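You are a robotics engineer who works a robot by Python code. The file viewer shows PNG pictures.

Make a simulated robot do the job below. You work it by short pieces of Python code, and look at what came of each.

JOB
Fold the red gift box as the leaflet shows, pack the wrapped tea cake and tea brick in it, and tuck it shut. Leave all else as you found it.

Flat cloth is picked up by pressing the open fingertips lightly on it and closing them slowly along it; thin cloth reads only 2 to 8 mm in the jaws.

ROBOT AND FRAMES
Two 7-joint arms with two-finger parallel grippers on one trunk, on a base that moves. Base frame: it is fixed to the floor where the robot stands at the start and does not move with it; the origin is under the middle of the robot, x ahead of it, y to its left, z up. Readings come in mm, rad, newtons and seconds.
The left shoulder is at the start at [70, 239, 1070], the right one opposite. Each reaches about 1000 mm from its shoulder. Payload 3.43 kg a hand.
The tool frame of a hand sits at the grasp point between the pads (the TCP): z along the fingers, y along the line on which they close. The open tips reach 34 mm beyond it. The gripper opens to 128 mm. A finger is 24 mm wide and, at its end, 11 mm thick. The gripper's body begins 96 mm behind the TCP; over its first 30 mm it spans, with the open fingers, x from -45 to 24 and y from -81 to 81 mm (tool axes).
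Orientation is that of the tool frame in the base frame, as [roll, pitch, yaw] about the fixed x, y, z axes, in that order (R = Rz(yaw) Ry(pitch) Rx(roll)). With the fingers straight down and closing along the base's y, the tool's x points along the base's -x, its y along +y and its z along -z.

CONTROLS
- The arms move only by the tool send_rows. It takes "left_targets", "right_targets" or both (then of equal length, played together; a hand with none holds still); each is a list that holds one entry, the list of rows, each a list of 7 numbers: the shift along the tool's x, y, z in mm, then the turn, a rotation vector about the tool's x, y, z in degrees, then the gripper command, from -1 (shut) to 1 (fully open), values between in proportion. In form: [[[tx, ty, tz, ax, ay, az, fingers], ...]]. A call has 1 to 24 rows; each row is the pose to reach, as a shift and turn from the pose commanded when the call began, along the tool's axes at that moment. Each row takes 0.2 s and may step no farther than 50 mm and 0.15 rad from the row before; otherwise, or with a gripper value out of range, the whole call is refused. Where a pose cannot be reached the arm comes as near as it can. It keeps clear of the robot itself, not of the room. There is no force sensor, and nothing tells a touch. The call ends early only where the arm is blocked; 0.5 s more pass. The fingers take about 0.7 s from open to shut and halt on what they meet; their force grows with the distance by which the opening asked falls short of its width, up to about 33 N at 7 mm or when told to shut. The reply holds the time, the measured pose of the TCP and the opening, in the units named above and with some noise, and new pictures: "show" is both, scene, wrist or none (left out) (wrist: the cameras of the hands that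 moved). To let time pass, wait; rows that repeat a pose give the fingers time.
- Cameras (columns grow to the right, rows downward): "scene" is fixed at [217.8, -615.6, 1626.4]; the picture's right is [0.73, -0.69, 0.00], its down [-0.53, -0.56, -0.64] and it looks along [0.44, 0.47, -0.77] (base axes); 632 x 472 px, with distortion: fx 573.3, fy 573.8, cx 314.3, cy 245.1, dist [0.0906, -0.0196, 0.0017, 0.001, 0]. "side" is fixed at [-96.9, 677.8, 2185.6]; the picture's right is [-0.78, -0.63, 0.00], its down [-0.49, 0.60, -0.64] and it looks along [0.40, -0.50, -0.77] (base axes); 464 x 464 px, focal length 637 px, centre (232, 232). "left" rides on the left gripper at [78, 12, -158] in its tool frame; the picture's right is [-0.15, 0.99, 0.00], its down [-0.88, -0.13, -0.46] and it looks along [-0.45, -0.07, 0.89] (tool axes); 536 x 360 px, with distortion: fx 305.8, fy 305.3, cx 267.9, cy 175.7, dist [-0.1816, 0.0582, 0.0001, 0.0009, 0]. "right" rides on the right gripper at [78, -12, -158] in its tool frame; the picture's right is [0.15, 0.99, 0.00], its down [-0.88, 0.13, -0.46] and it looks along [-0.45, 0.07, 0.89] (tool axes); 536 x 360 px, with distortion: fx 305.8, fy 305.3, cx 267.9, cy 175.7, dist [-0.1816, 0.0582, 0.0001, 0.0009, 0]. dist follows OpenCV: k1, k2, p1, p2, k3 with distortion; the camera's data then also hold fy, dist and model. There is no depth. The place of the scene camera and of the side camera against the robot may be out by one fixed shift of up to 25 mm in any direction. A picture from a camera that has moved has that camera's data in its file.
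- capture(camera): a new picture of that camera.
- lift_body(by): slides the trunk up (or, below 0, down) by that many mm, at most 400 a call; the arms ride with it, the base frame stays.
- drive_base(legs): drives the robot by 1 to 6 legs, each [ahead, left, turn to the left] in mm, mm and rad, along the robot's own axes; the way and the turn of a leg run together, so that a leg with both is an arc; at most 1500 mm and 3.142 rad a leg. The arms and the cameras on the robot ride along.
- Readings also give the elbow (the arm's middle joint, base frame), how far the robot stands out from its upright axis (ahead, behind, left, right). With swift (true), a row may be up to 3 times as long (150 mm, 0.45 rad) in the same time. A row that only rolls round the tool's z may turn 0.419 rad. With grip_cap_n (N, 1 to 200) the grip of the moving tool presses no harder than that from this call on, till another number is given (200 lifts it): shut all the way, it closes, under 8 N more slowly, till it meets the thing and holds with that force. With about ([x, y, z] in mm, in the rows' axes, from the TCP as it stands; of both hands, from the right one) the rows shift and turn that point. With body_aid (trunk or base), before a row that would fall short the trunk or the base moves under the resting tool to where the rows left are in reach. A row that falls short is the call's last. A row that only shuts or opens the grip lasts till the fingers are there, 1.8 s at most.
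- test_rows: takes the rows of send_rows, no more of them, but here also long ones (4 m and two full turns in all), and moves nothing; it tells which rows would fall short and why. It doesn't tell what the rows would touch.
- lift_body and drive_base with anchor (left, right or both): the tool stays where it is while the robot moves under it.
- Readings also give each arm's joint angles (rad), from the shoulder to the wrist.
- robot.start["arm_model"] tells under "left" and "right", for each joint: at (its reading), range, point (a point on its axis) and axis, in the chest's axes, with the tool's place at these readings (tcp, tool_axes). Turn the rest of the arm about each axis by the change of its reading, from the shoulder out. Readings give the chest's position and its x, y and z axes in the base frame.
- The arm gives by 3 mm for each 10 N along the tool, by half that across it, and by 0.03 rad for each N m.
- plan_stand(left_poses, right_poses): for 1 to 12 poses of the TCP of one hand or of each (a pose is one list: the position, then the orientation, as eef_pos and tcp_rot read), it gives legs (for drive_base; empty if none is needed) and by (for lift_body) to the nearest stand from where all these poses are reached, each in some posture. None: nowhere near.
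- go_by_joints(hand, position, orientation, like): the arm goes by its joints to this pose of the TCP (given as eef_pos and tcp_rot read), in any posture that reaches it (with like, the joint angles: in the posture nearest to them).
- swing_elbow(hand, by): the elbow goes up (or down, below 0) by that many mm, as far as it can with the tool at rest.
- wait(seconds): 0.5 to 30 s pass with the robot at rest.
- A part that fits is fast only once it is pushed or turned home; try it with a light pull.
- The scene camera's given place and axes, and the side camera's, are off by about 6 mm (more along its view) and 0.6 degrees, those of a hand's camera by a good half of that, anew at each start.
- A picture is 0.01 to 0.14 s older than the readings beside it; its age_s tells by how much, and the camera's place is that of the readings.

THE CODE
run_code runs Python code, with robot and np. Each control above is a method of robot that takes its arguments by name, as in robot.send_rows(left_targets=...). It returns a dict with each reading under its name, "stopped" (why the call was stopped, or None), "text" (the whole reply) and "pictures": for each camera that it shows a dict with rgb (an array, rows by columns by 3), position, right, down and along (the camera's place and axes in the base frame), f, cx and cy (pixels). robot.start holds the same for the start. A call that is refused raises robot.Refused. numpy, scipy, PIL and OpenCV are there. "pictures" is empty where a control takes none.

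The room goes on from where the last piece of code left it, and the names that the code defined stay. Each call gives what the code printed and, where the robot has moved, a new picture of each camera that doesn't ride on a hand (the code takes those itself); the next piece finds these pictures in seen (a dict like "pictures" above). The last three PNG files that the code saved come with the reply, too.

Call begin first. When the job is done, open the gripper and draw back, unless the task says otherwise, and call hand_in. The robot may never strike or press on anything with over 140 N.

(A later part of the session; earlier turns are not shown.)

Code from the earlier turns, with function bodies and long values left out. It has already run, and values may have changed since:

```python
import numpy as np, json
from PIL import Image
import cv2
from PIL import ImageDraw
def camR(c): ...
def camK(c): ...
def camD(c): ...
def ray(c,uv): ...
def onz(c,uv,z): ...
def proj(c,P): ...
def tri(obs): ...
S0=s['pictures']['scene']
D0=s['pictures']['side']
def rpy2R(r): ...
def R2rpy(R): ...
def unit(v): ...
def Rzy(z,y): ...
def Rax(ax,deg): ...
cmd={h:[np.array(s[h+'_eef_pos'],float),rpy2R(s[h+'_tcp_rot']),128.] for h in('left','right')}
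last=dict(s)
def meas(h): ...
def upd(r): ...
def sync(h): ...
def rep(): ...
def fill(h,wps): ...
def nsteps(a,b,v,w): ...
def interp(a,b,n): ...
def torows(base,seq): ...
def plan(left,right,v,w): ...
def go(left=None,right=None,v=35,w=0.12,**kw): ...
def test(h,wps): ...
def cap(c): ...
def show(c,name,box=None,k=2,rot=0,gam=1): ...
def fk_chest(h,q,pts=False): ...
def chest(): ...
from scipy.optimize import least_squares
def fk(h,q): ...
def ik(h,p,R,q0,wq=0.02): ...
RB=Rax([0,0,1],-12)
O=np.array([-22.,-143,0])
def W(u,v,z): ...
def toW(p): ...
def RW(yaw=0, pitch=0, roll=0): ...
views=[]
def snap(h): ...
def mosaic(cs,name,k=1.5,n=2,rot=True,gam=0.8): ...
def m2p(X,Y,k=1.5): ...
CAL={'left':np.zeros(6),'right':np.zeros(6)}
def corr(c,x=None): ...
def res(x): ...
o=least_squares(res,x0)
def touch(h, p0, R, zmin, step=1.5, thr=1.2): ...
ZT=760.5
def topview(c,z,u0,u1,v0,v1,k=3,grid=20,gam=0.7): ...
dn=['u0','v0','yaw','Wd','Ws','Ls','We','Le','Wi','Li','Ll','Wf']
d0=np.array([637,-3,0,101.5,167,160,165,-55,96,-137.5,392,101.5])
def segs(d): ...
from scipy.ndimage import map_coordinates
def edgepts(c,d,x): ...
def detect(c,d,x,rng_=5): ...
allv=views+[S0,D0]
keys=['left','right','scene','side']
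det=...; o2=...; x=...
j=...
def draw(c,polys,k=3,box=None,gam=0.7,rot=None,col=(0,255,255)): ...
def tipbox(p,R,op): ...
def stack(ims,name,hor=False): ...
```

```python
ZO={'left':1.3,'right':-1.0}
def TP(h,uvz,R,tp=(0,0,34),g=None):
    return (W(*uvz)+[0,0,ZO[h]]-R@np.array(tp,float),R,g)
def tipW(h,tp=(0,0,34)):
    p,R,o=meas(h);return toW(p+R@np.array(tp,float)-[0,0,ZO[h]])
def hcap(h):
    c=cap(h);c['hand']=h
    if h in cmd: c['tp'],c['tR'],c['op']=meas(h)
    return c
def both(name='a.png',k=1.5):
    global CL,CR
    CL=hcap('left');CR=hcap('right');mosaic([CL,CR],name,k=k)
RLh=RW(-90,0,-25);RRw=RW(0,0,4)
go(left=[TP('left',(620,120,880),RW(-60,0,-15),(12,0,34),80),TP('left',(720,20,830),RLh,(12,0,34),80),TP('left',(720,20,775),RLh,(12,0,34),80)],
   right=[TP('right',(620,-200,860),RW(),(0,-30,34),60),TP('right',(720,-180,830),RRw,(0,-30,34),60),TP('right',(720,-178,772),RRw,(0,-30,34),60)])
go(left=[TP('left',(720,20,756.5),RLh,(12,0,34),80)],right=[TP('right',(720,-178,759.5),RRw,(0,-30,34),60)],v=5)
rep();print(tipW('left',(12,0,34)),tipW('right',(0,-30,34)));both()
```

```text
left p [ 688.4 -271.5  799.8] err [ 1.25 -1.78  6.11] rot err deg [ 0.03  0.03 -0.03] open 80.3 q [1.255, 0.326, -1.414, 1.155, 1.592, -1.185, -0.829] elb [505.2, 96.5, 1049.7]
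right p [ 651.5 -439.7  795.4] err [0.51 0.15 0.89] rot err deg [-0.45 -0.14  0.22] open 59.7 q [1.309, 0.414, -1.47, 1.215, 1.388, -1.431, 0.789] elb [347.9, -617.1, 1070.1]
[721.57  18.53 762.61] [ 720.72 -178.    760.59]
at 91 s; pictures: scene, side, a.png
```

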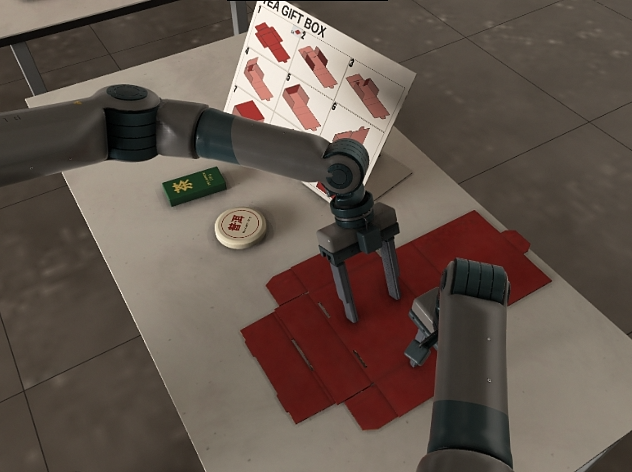

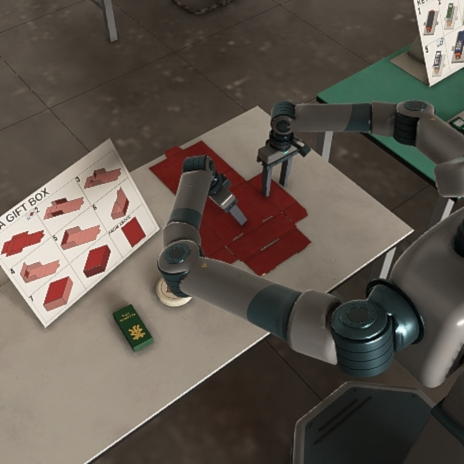

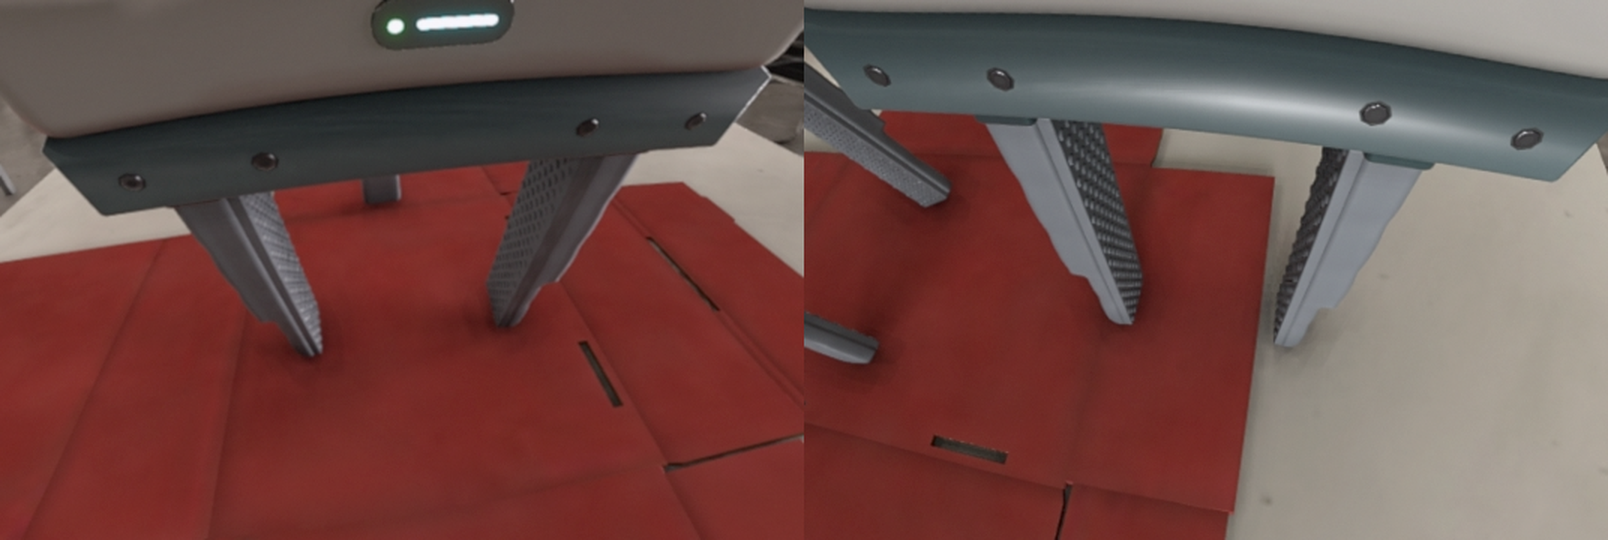

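```python
def arcR(th,r,u=720,dz=-1.0,vh=-104.5): 
    t=np.radians(th);return (u,vh-r*np.cos(t),761.5+r*np.sin(t)+dz)
go(right=[TP('right',(720,-167.5,759.5),RRw,(0,-30,34),60)],v=3)
print(tipW('right',(0,-30,34)),tipW('left',(12,0,34)),last['right_opening']);c1=hcap('right')
go(right=[TP('right',arcR(t,63),RRw,(0,-30,34),60) for t in(0,3,6,9,12,16,20)],v=3)
print(tipW('right',(0,-30,34)),arcR(20,63),tipW('left',(12,0,34)),last['right_opening']);c2=hcap('right')
mosaic([c1,c2],'a.png')
```

```text
[ 719.55 -171.2   761.05] [721.64  18.56 762.61] 60.5
[ 718.73 -163.78  782.55] (720, np.float64(-163.70063510951223), np.float64(782.0472690295171)) [720.7   18.67 760.91] 59.8
at 95 s; pictures: scene, side, a.png
```

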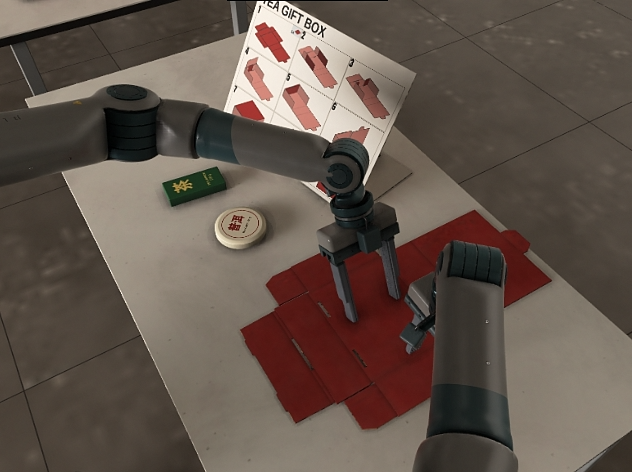

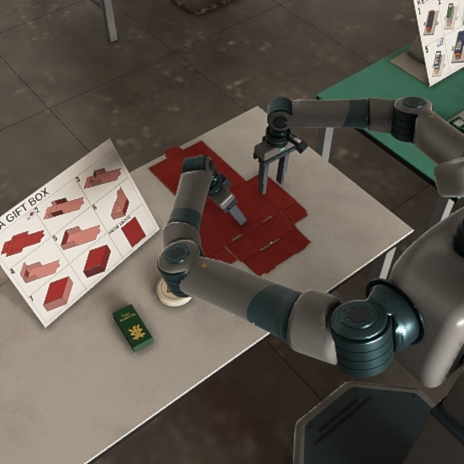

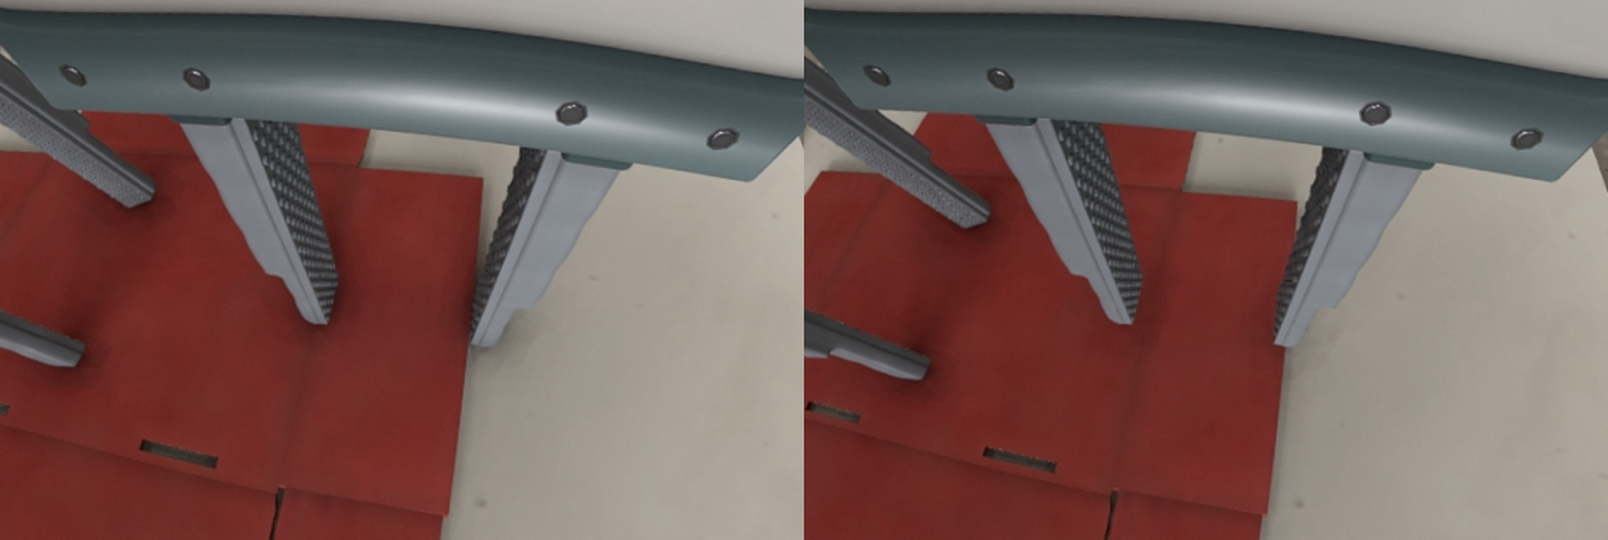

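```python
G=dict(L=161.,Wd=102.,Hs=66.,ae=3.,Le=59.,Hf=67.5,Ts=6.5,Hi=64.5,Hb=70.,Ll=162.,Lt=30.)
st=dict(u=638.,v=-2.2,yaw=-0.32,z=761.5,SL=0,SR=0,EL=0,ER=0,F=0,T=0,I=0,B=0,D=0,X=0)
def Hm(p,ax,deg):
    M=np.eye(4);R=Rax(ax,deg) if deg else np.eye(3);M[:3,:3]=R;M[:3,3]=np.array(p)-R@np.array(p,float);return M
def frames(st):
    g=G;T0=np.eye(4);T0[:3,:3]=RB@(Rax([0,0,1],st['yaw']) if st['yaw'] else np.eye(3));T0[:3,3]=W(st['u'],st['v'],st['z']);F={'base':T0}
    for n,e,sg in(('SL','EL',1),('SR','ER',-1)):
        F[n]=T0@Hm([0,sg*g['Wd'],0],[sg,0,0],st[n]);F[e]=F[n]@Hm([g['ae'],0,0],[0,1,0],st[e])
    F['F']=T0@Hm([0,0,0],[0,1,0],st['F']);F['T']=F['F']@Hm([-g['Hf'],0,0],[0,1,0],st['T']);F['I']=F['T']@Hm([-g['Hf']-g['Ts'],0,0],[0,1,0],st['I'])
    F['B']=T0@Hm([g['L'],0,0],[0,-1,0],st['B']);F['D']=F['B']@Hm([g['L']+g['Hb'],0,0],[0,-1,0],st['D']);F['X']=F['D']@Hm([g['L']+g['Hb']+g['Ll'],0,0],[0,-1,0],st['X'])
    return F
def shapes():
    g=G;w=g['Wd'];L=g['L'];rc=lambda a0,a1,b0,b1:[(a0,b0),(a1,b0),(a1,b1),(a0,b1),(a0,b0)]
    S=[('base',rc(0,L,-w,w)),('base',rc(4.5,9.5,37,74)),('base',rc(4.5,9.5,-74,-37))]
    for n,e,sg in(('SL','EL',1),('SR','ER',-1)):
        S.append((n,rc(g['ae'],L,sg*w,sg*(w+g['Hs']))));ae=g['ae'];ee=ae-g['Le']
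        S.append((e,[(ae,sg*(w+2)),(ee,sg*(w+2)),(ee,sg*(w+g['Hs']-11.5)),(ee+19,sg*(w+g['Hs']-1.5)),(ae,sg*(w+g['Hs']-1.5))]))
    a1=-g['Hf'];a2=a1-g['Ts'];a3=a2-g['Hi']
    S+=[('F',rc(0,a1,-w-.7,w+.7)),('T',rc(a1,a2,-98,98)),('T',rc(a1,a2,-33.5,33.5)),('I',[(a2,98),(a3,96),(a3,72),(a3-3,71),(a3-3,39),(a3,38),(a3,-38),(a3-3,-39),(a3-3,-71),(a3,-72),(a3,-96),(a2,-98)])]
    b1=L+g['Hb'];b2=b1+g['Ll']
    S+=[('B',rc(L,b1,-w-.7,w+.7)),('D',rc(b1,b2,-w-.7,w+.7)),('X',[(b2,30),(b2+12,30),(b2+g['Lt'],20),(b2+g['Lt'],-20),(b2+12,-30),(b2,-30)])]
    return S
def PT(n,a,b,c=0,s_=None):
    M=frames(s_ or st)[n];return M[:3,:3]@np.array([a,b,c],float)+M[:3,3]
def model(s_=None,only=None):
    F=frames(s_ or st);return [np.c_[np.array(p),np.zeros(len(p))]@F[n][:3,:3].T+F[n][:3,3] for n,p in shapes() if only is None or n in only]
def ov(name='a.png',cams=('left','right'),k=3,box=(0,60,536,360)):
    global CL,CR,CC
    CC={h:hcap(h) for h in cams};stack([draw(CC[h],model(),k=k,box=box if h in cmd else None) for h in cams],name)
stack([draw(c,model(),box=(0,60,536,360)) for c in(c1,c2)],'a.png');rep();print(last['text'])
```

```text
left p [ 687.5 -271.2  798.1] err [ 0.35 -1.48  4.41] rot err deg [ 0.06 -0.1  -0.1 ] open 80.3 q [1.257, 0.326, -1.414, 1.155, 1.59, -1.187, -0.829] elb [505.2, 96.5, 1049.7]
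right p [ 652.7 -425.6  817.5] err [-1.26  0.27  0.44] rot err deg [-0.11  0.08  0.11] open 59.8 q [1.34, 0.4, -1.473, 1.227, 1.415, -1.454, 0.815] elb [353.0, -607.3, 1086.9]
t: 94.6
left_eef_pos: [687.5, -271.2, 798.1]
left_tcp_rot: [3.14, 0.435, 1.359]
left_opening: 80.3
left_joint angles: [1.257, 0.326, -1.414, 1.155, 1.59, -1.187, -0.829]
left_elbow: [505.2, 96.5, 1049.7]
right_eef_pos: [652.7, -425.6, 817.5]
right_tcp_rot: [3.074, -0.001, 2.934]
right_opening: 59.8
right_joint angles: [1.34, 0.4, -1.473, 1.227, 1.415, -1.454, 0.815]
right_elbow: [353.0, -607.3, 1086.9]
right joints allow a turn about the tool's z of: [2.269, -3.665]
trunk travel left (down, up): [-655.0, 285.0]
robot x, y, heading: [-22.5, -142.8, -0.208]
stands out: [789.0, 299.0, 426.0, 454.0]
chest position: [-19.7, -143.8, 1172.8]
chest axes: [[0.978, -0.2087, -0.0042], [0.2087, 0.978, 0.0], [0.0042, -0.0008, 1.0]]
at 95 s; pictures: a.png
```

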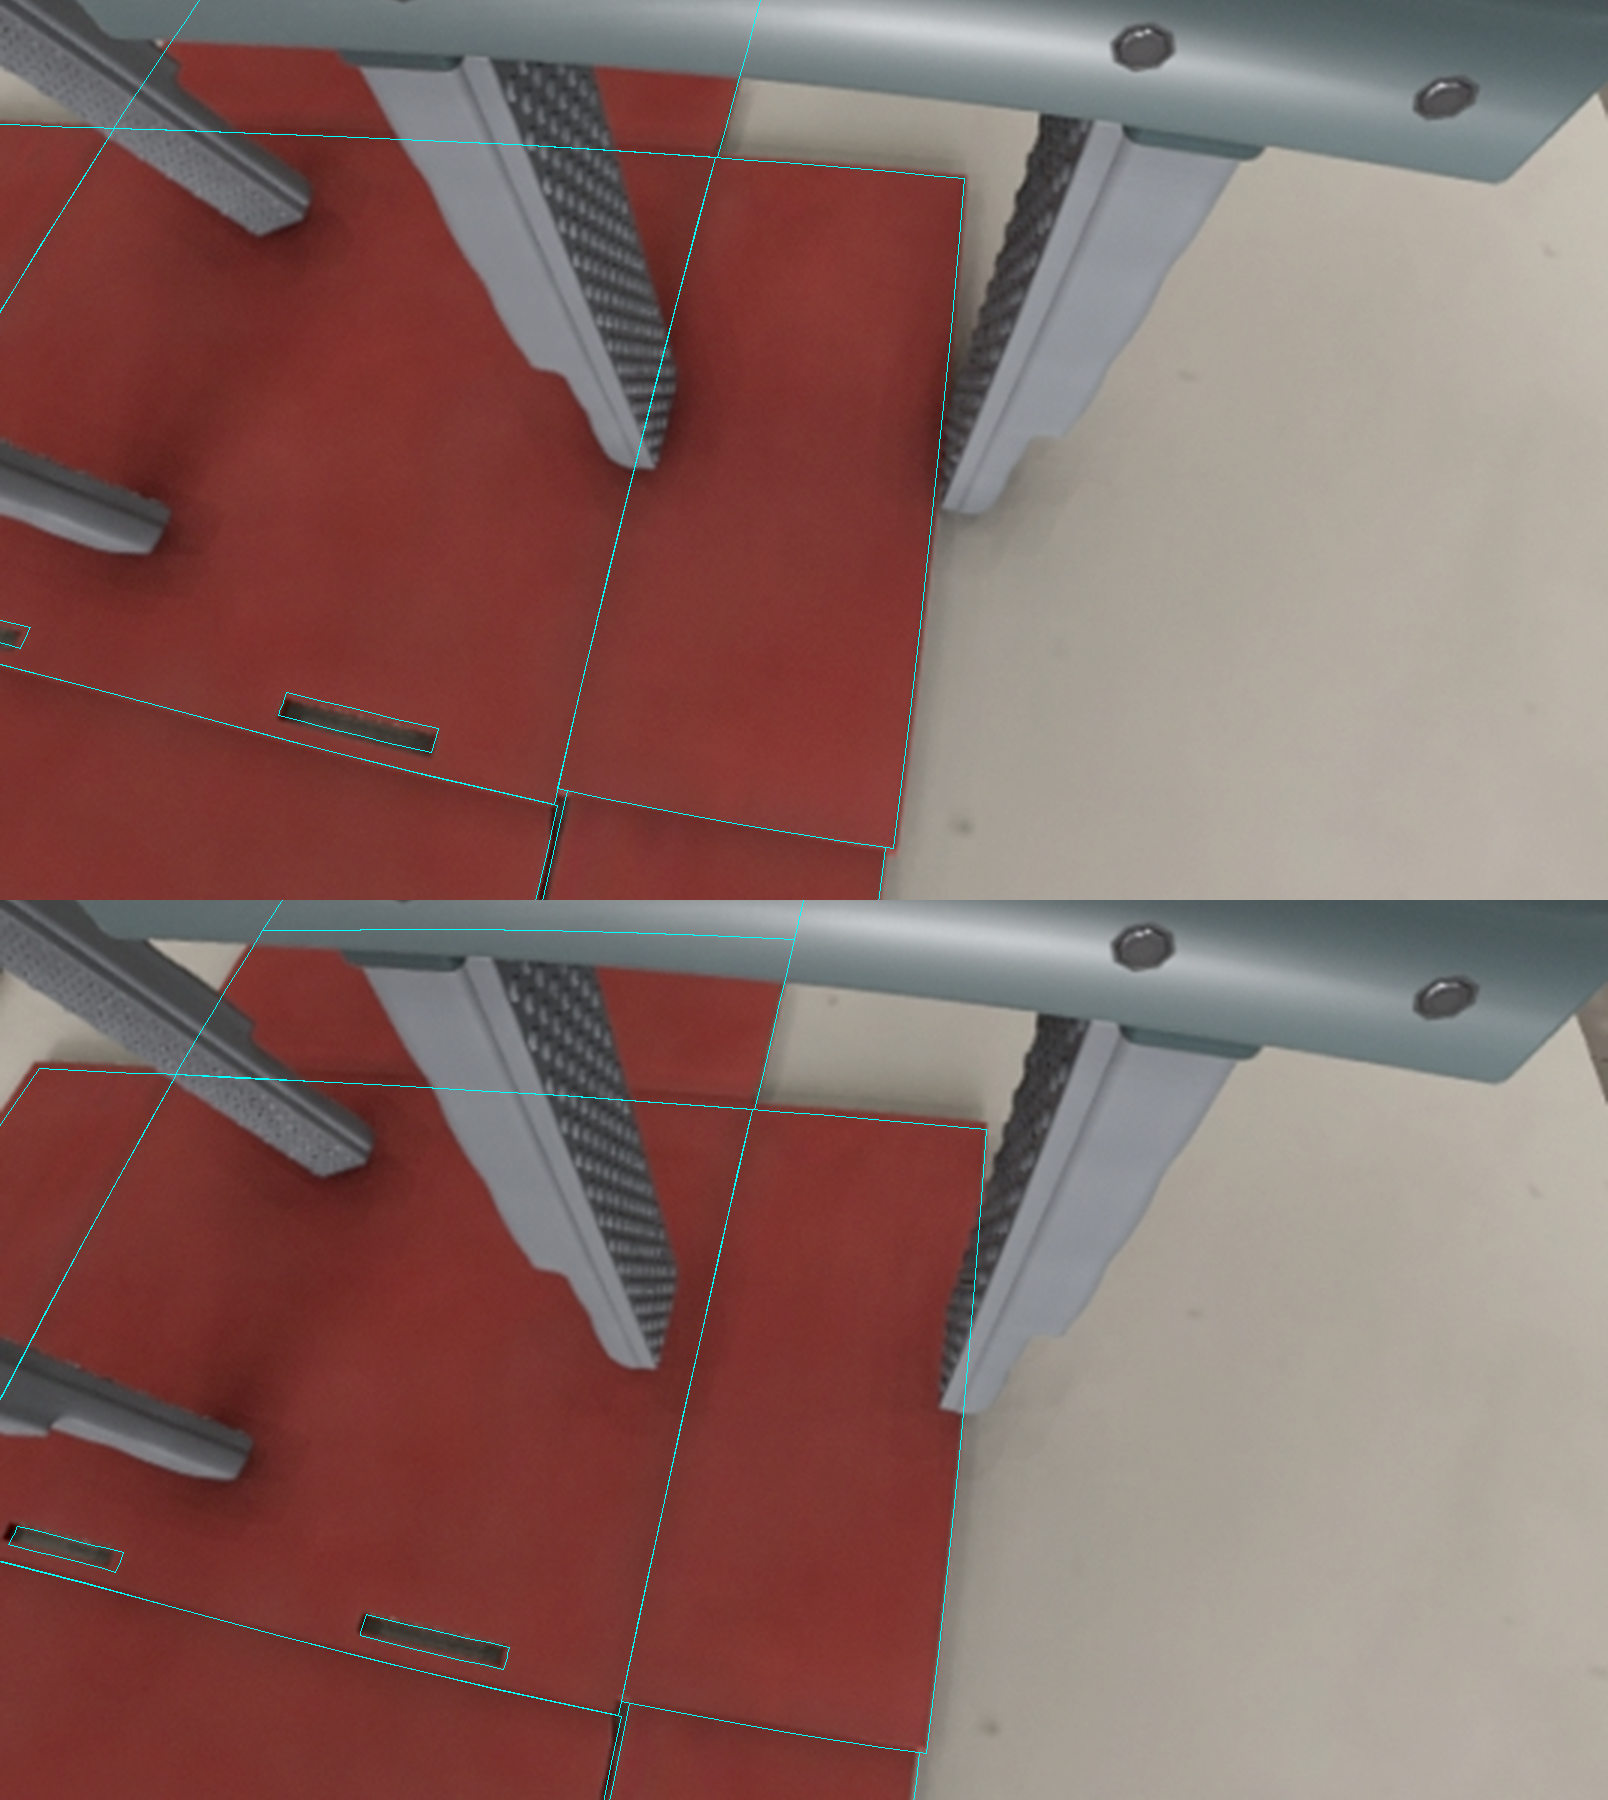

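```python
RRw=RW(0,0,1.6);tpR=(0,-55,34)
go(right=[TP('right',(720,-176,785),RRw,tpR,110),TP('right',(720,-175,766),RRw,tpR,110)],v=10)
go(right=[TP('right',(720,-175,759.8),RRw,tpR,110)],v=3)
cs=[]
for v_ in(-175,-173,-171,-169.5,-168,-166.5):
    go(right=[TP('right',(720,v_,759.8),RRw,tpR,110)]);print(v_,tipW('right',tpR),last['right_opening'],tipW('left',(12,0,34)));cs.append(hcap('right'))
stack([draw(c,[],k=6,box=(335,190,385,270)) for c in cs],'a.png',hor=True)
```

```text
-175 [ 720.15 -175.45  761.01] 109.9 [720.7   18.67 760.91]
-173 [ 719.93 -173.31  761.91] 110.0 [720.7   18.67 760.91]
-171 [ 720.7  -171.75  761.51] 110.0 [720.7   18.67 760.91]
-169.5 [ 720.66 -171.56  761.51] 109.9 [720.7   18.67 760.91]
-168 [ 720.68 -171.22  761.51] 110.1 [720.72  18.61 760.91]
-166.5 [ 721.28 -169.55  761.41] 110.2 [720.7   18.71 760.91]
at 99 s; pictures: scene, side, a.png
```

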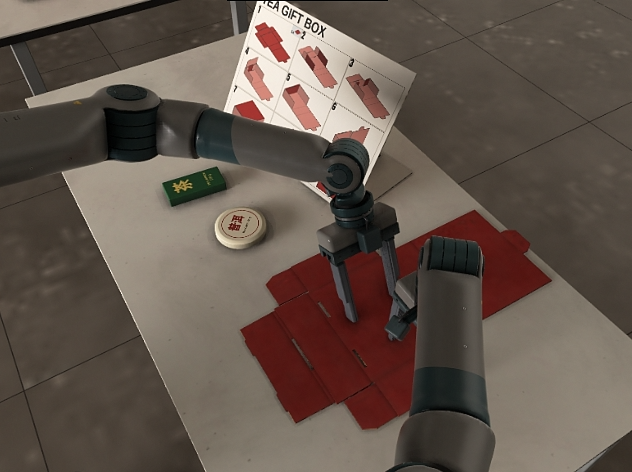

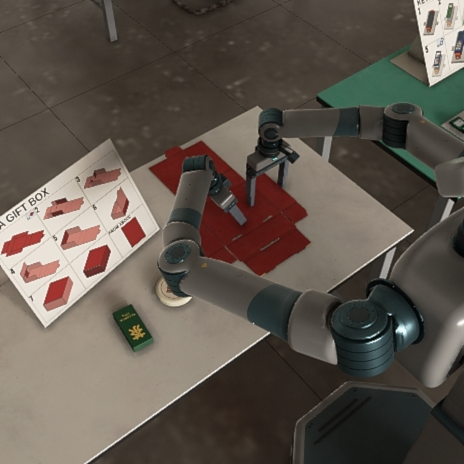

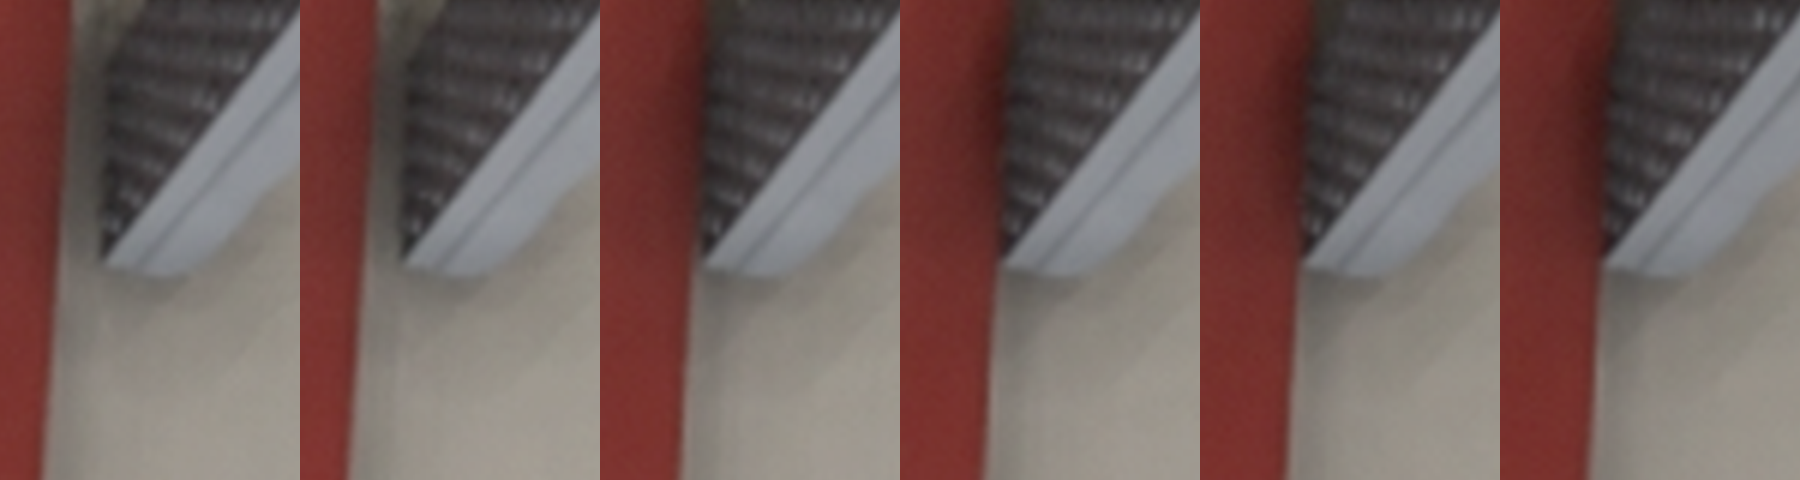

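```python
cs=[]
for z_ in(761.5,763,765,768):
    go(right=[TP('right',(720,-166.3,z_),RRw,tpR,110)]);print(z_,tipW('right',tpR),last['right_opening'],tipW('left',(12,0,34)));cs.append(hcap('right'))
stack([draw(c,model(),k=4,box=(310,100,410,360)) for c in cs],'a.png',hor=True)
```

```text
761.5 [ 721.29 -169.23  761.57] 110.4 [720.78  18.82 760.91]
763 [ 720.5  -169.92  761.57] 110.9 [720.77  19.17 760.9 ]
765 [ 720.02 -168.76  764.17] 111.0 [720.75  19.27 760.9 ]
768 [ 720.97 -169.38  766.67] 111.0 [720.75  19.27 760.9 ]
at 102 s; pictures: scene, side, a.png
```

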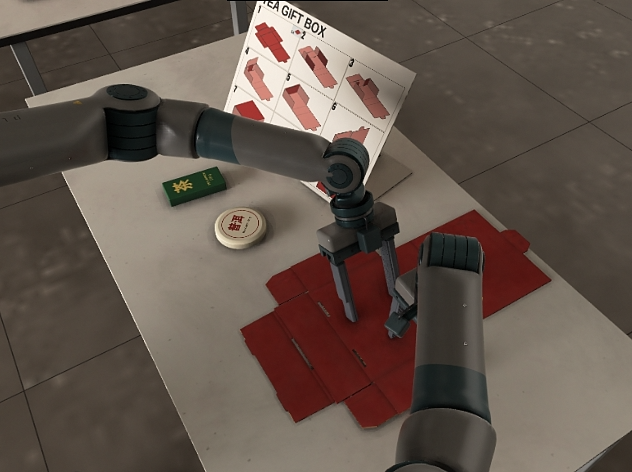

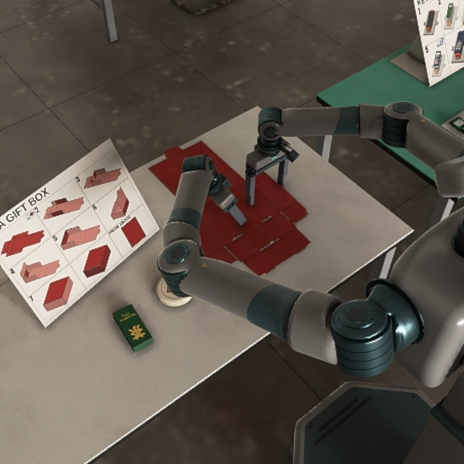

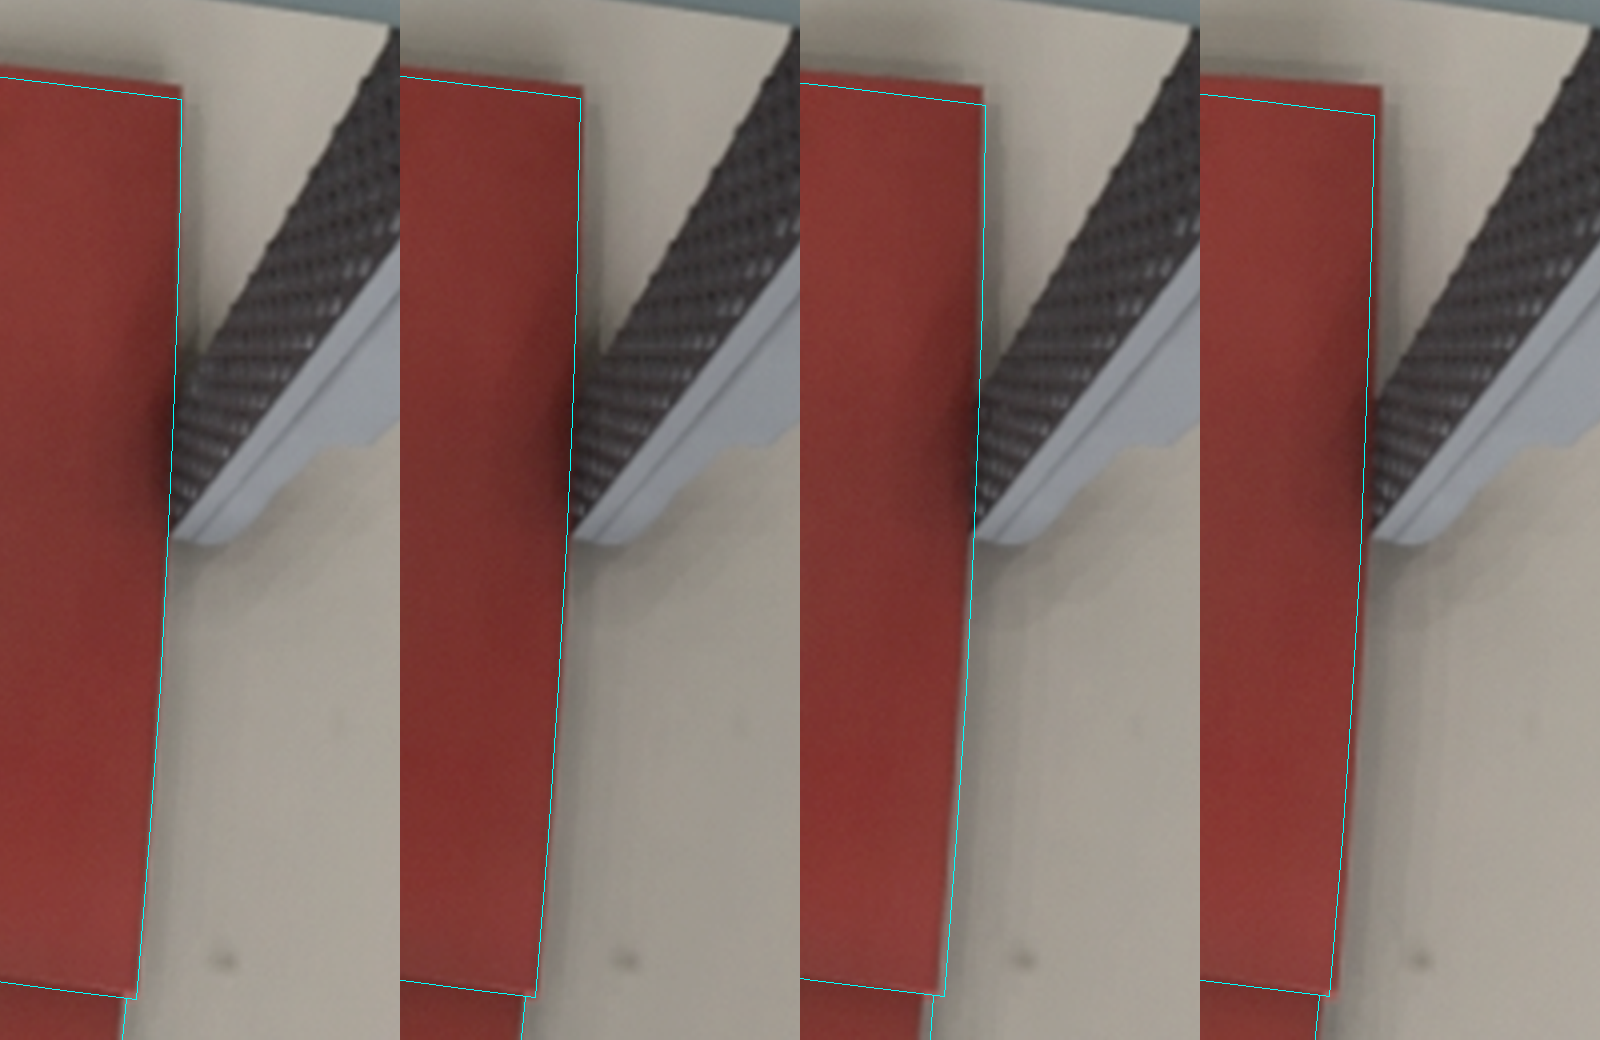

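```python
go(right=[TP('right',arcR(t,61.7,dz=-0.5),RRw,tpR,110) for t in(8,11,14,18,22,26,30,35,40,45,50)],v=8)
print(tipW('right',tpR),arcR(50,61.7),last['right_opening'])
st['SR']=50;ov()
```

```text
[ 721.33 -148.27  809.6 ] (720, np.float64(-144.15999551765947), np.float64(807.7649421404409)) 111.0
at 104 s; pictures: scene, side, a.png
```

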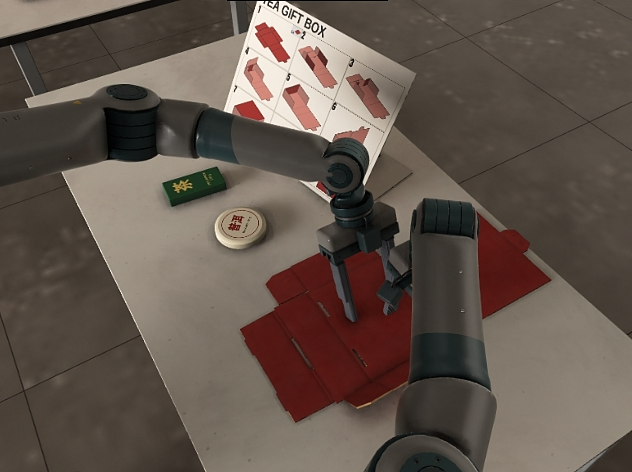

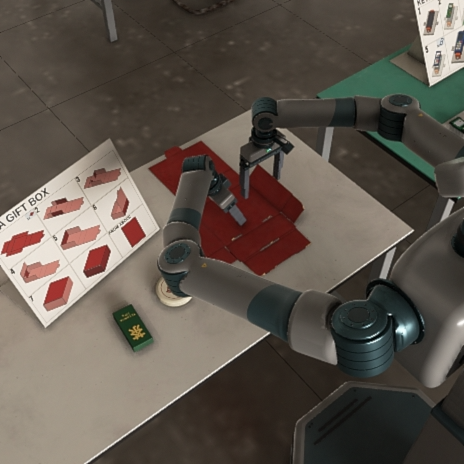

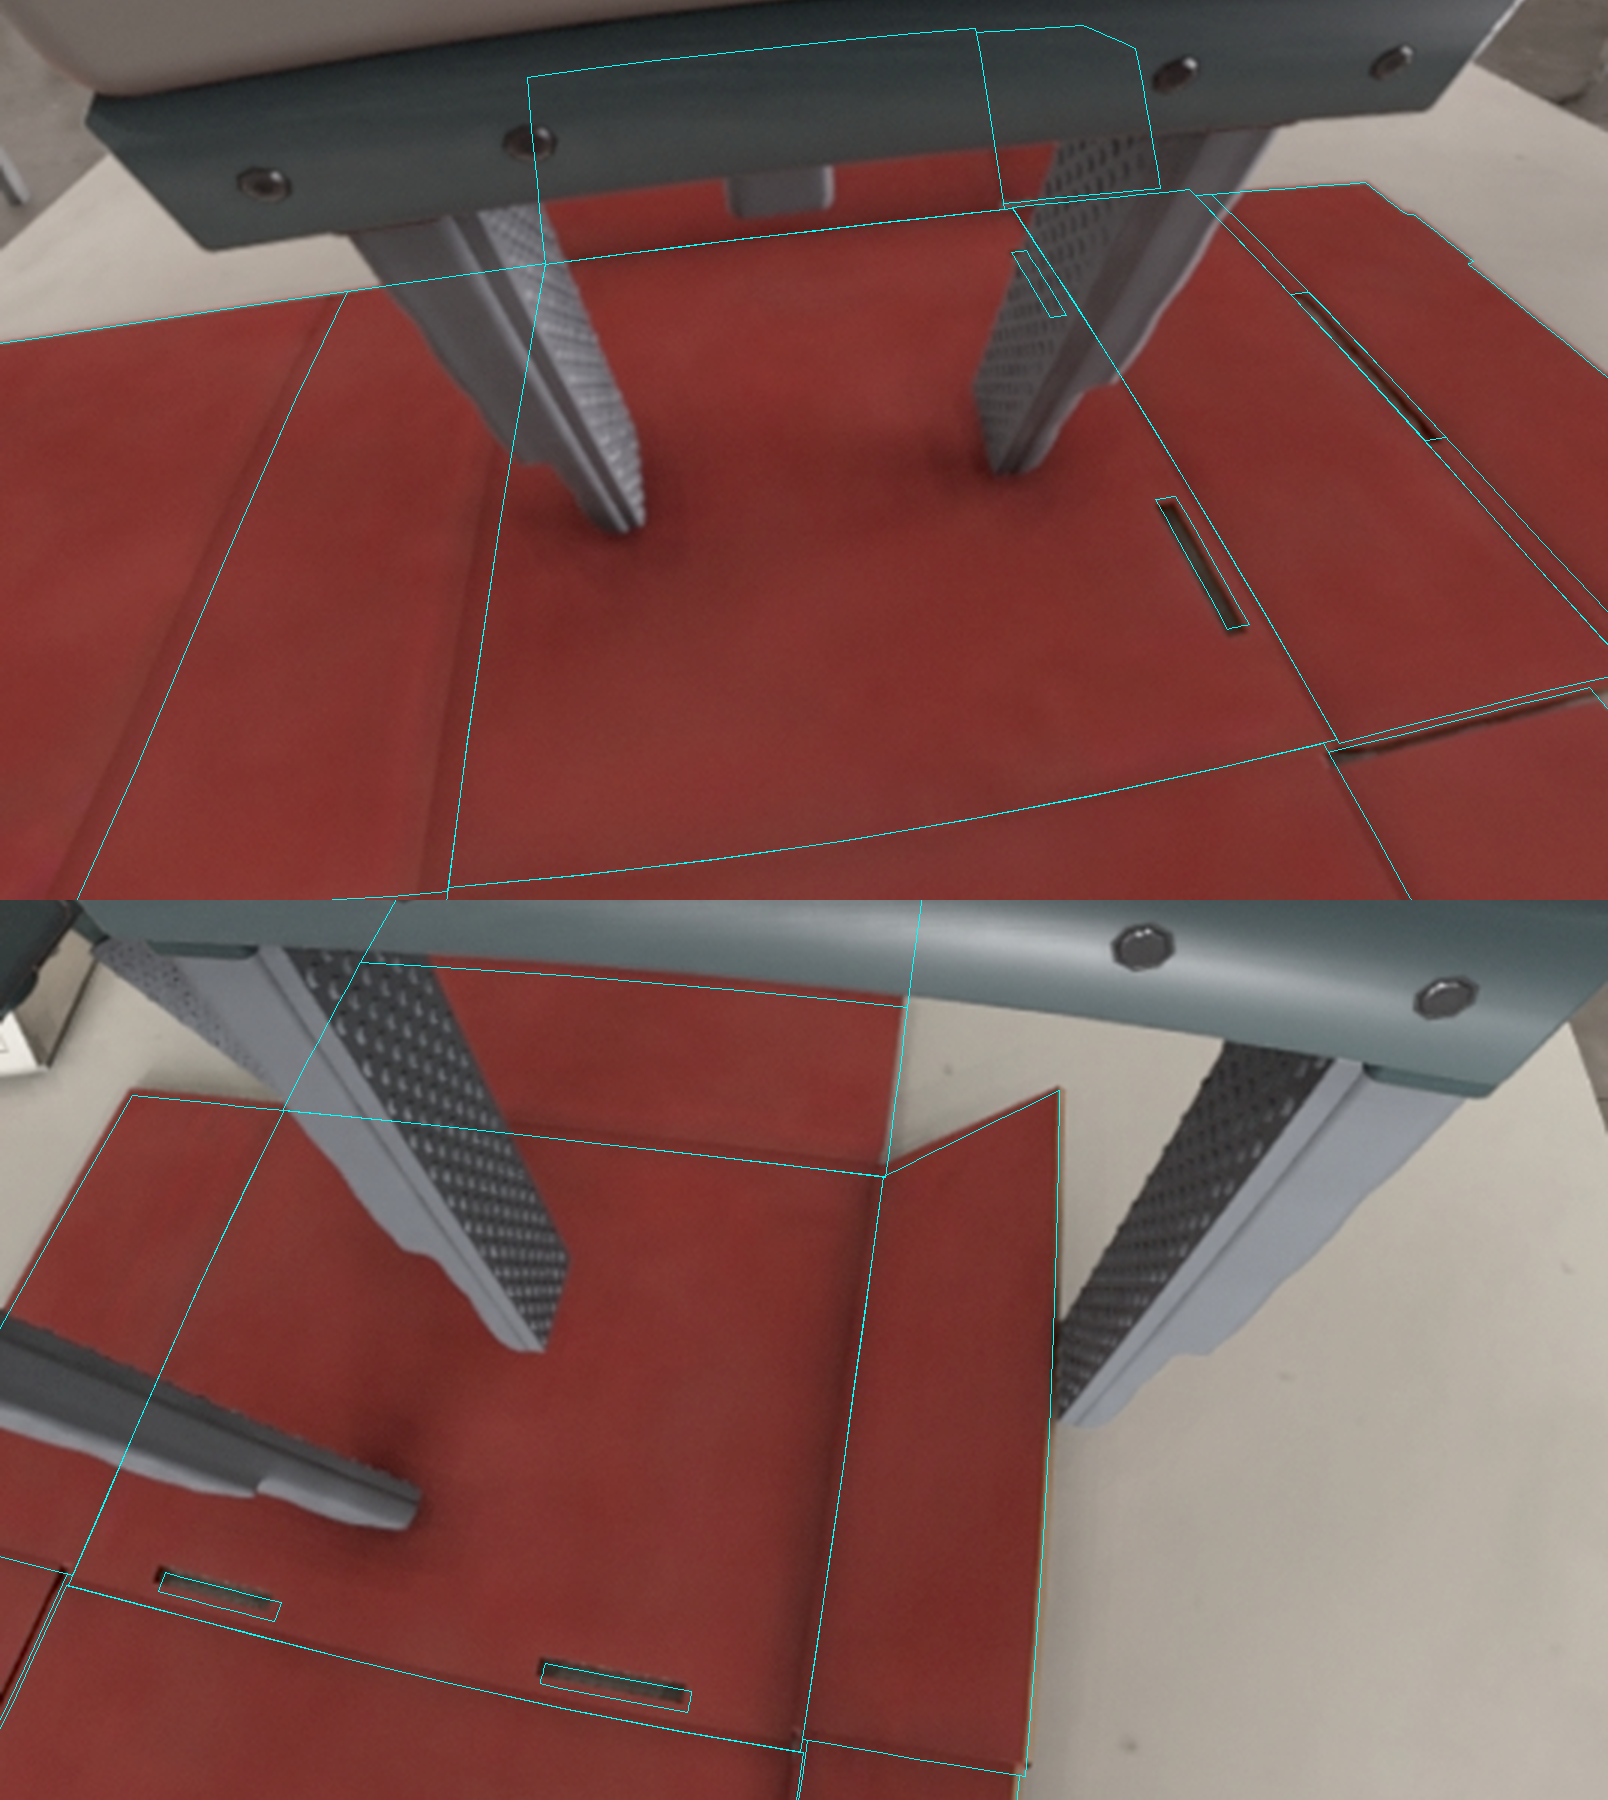

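```python
go(right=[TP('right',arcR(t,r_,dz=-0.5),RRw,tpR,110) for t,r_ in((55,61.7),(60,61),(66,59),(72,57),(78,55))],v=8)
RRw2=RW(0,0,12);tp2=(0,-25,34)
go(right=[TP('right',arcR(78,55),RRw2,tp2,50)],v=6)
go(right=[TP('right',arcR(t,52,dz=0,vh=-105.5),RRw2,tp2,50) for t in(85,92,100,110)],v=8)
c1=hcap('right');st['SR']=110;im1=draw(c1,model(),box=(0,60,536,360))
go(right=[TP('right',arcR(t,52,dz=0,vh=-105.5),RRw2,tp2,50) for t in(100,90,80,70)],v=8)
robot.wait(seconds=1.5);c2=hcap('right');st['SR']=90;stack([im1,draw(c2,model(),box=(0,60,536,360))],'a.png')
```

```text
at 113 s; pictures: scene, side, a.png
```

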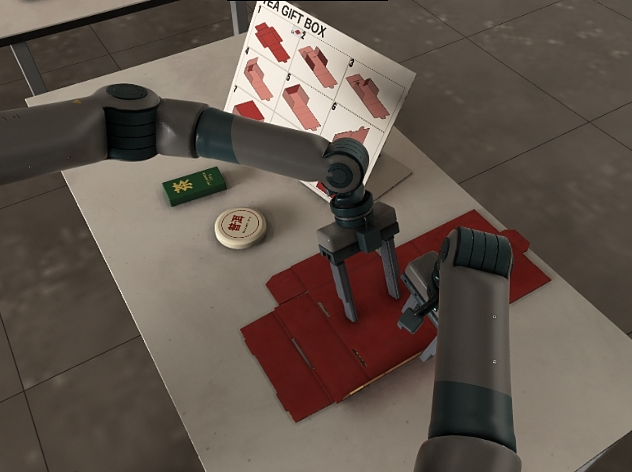

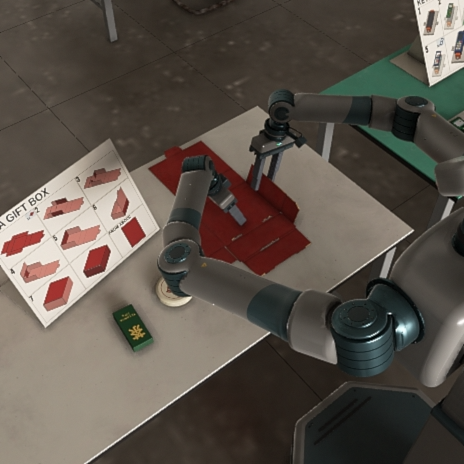

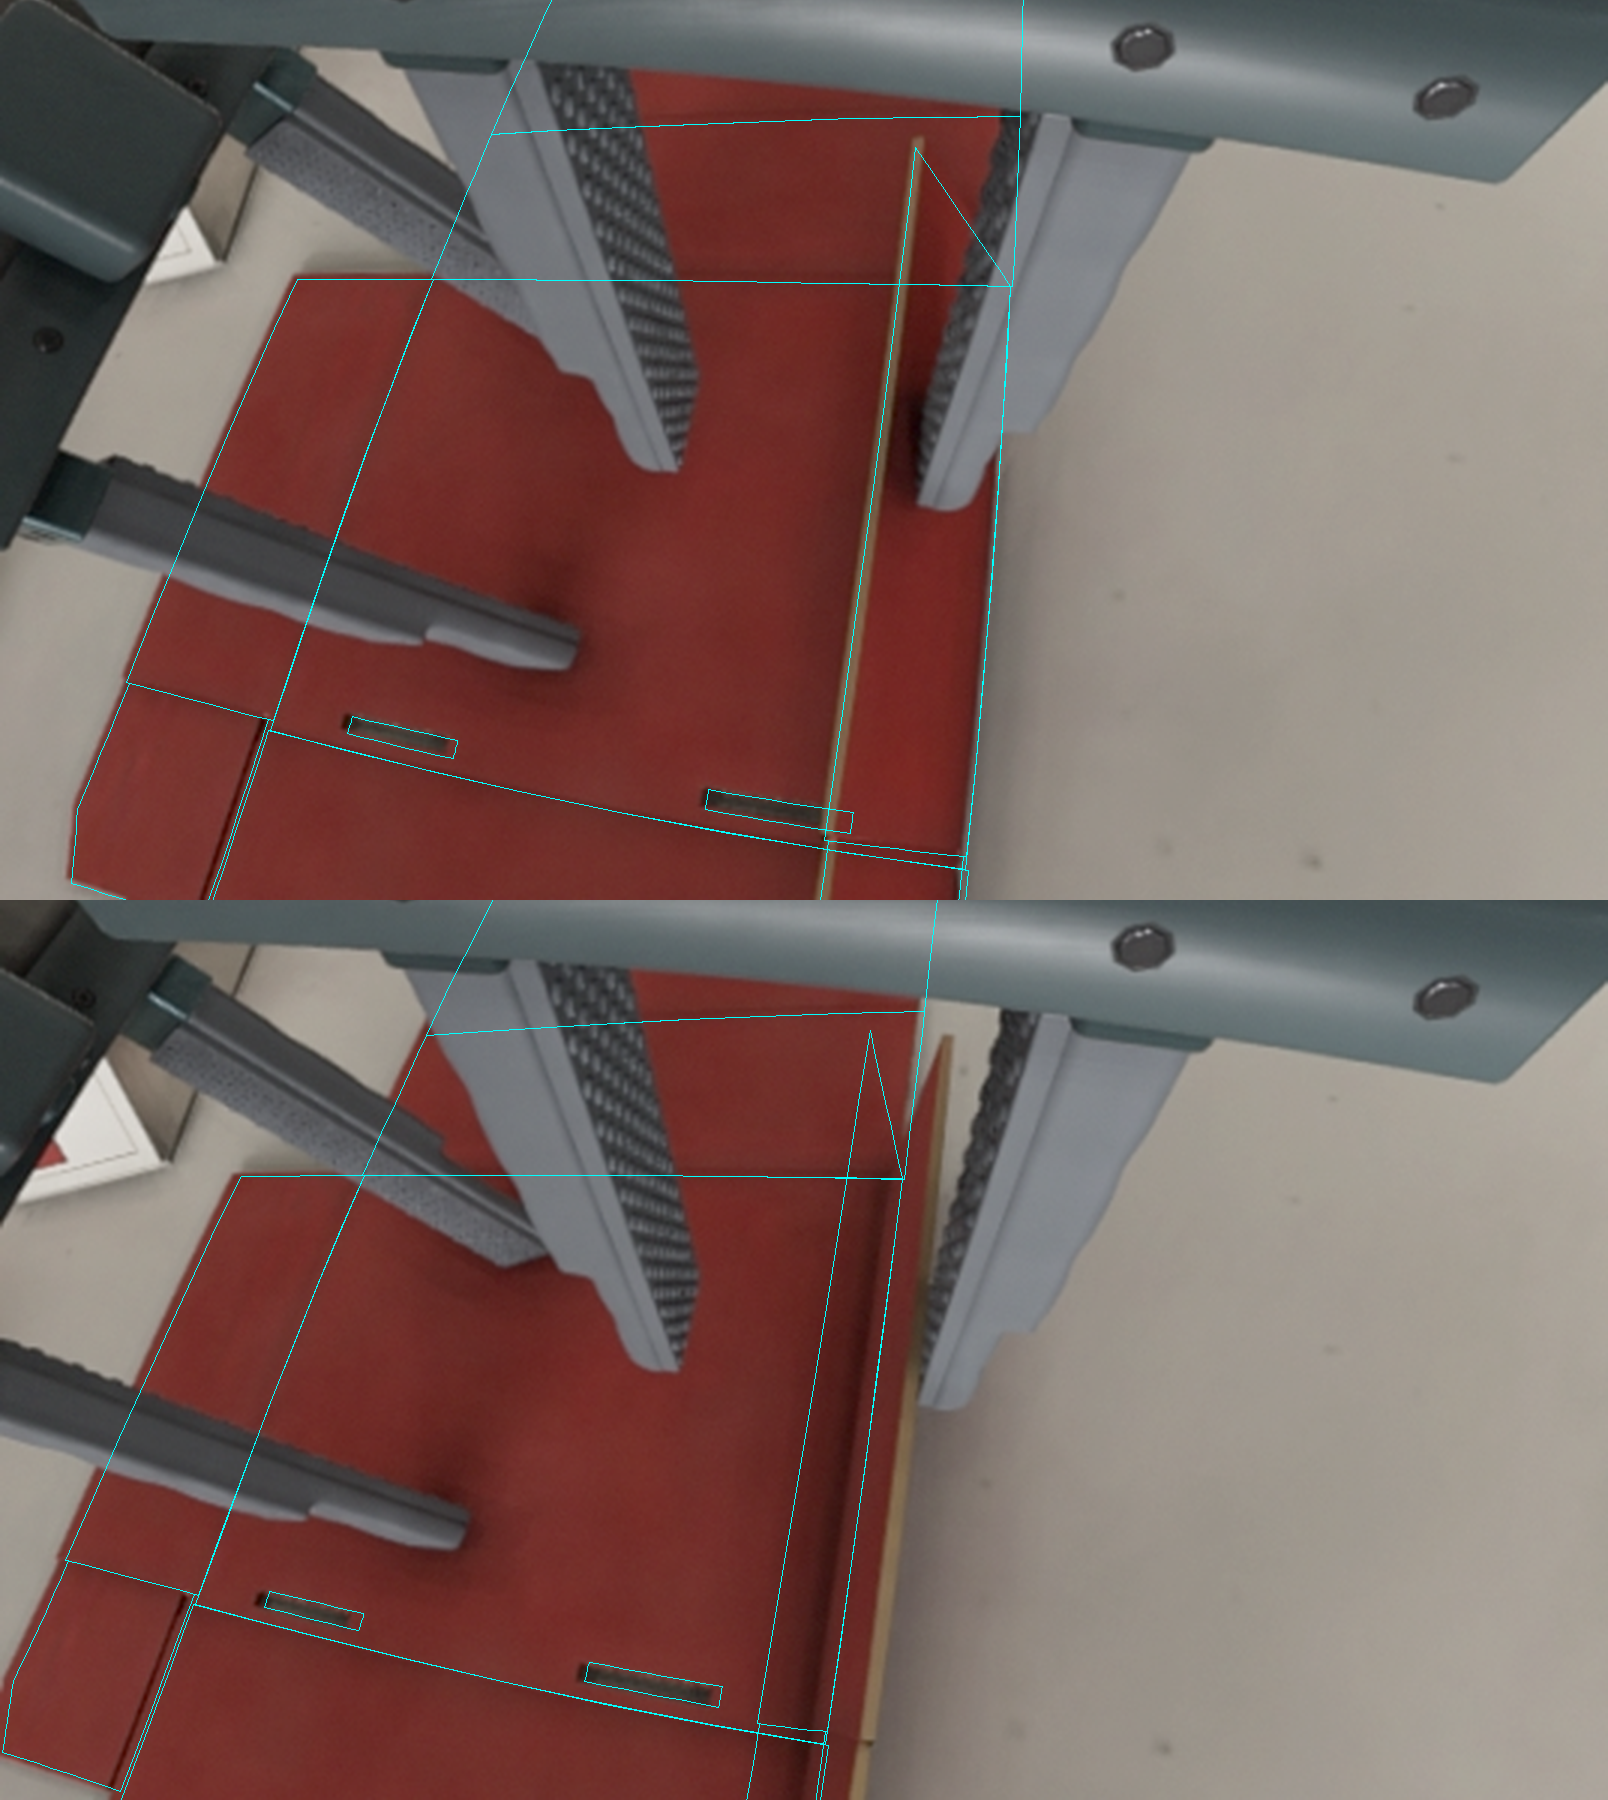

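```python
go(right=[TP('right',arcR(50,52,dz=0,vh=-105.5),RRw2,tp2,50)],v=8)
upd(robot.wait(seconds=3));c2=hcap('right')
def fan(n,angles,pan=None):
    out=[]
    for a in angles:
        s_=dict(st);s_[n]=a;out+=model(s_,only=pan or [n])
    return out
st['v']=-1.5;st['u']=638.5;G['L']=162.5
draw(c2,fan('SR',[60,70,80])+model(only=['base']),box=(0,60,536,360)).save('a.png')
```

```text
at 117 s; pictures: scene, side, a.png
```

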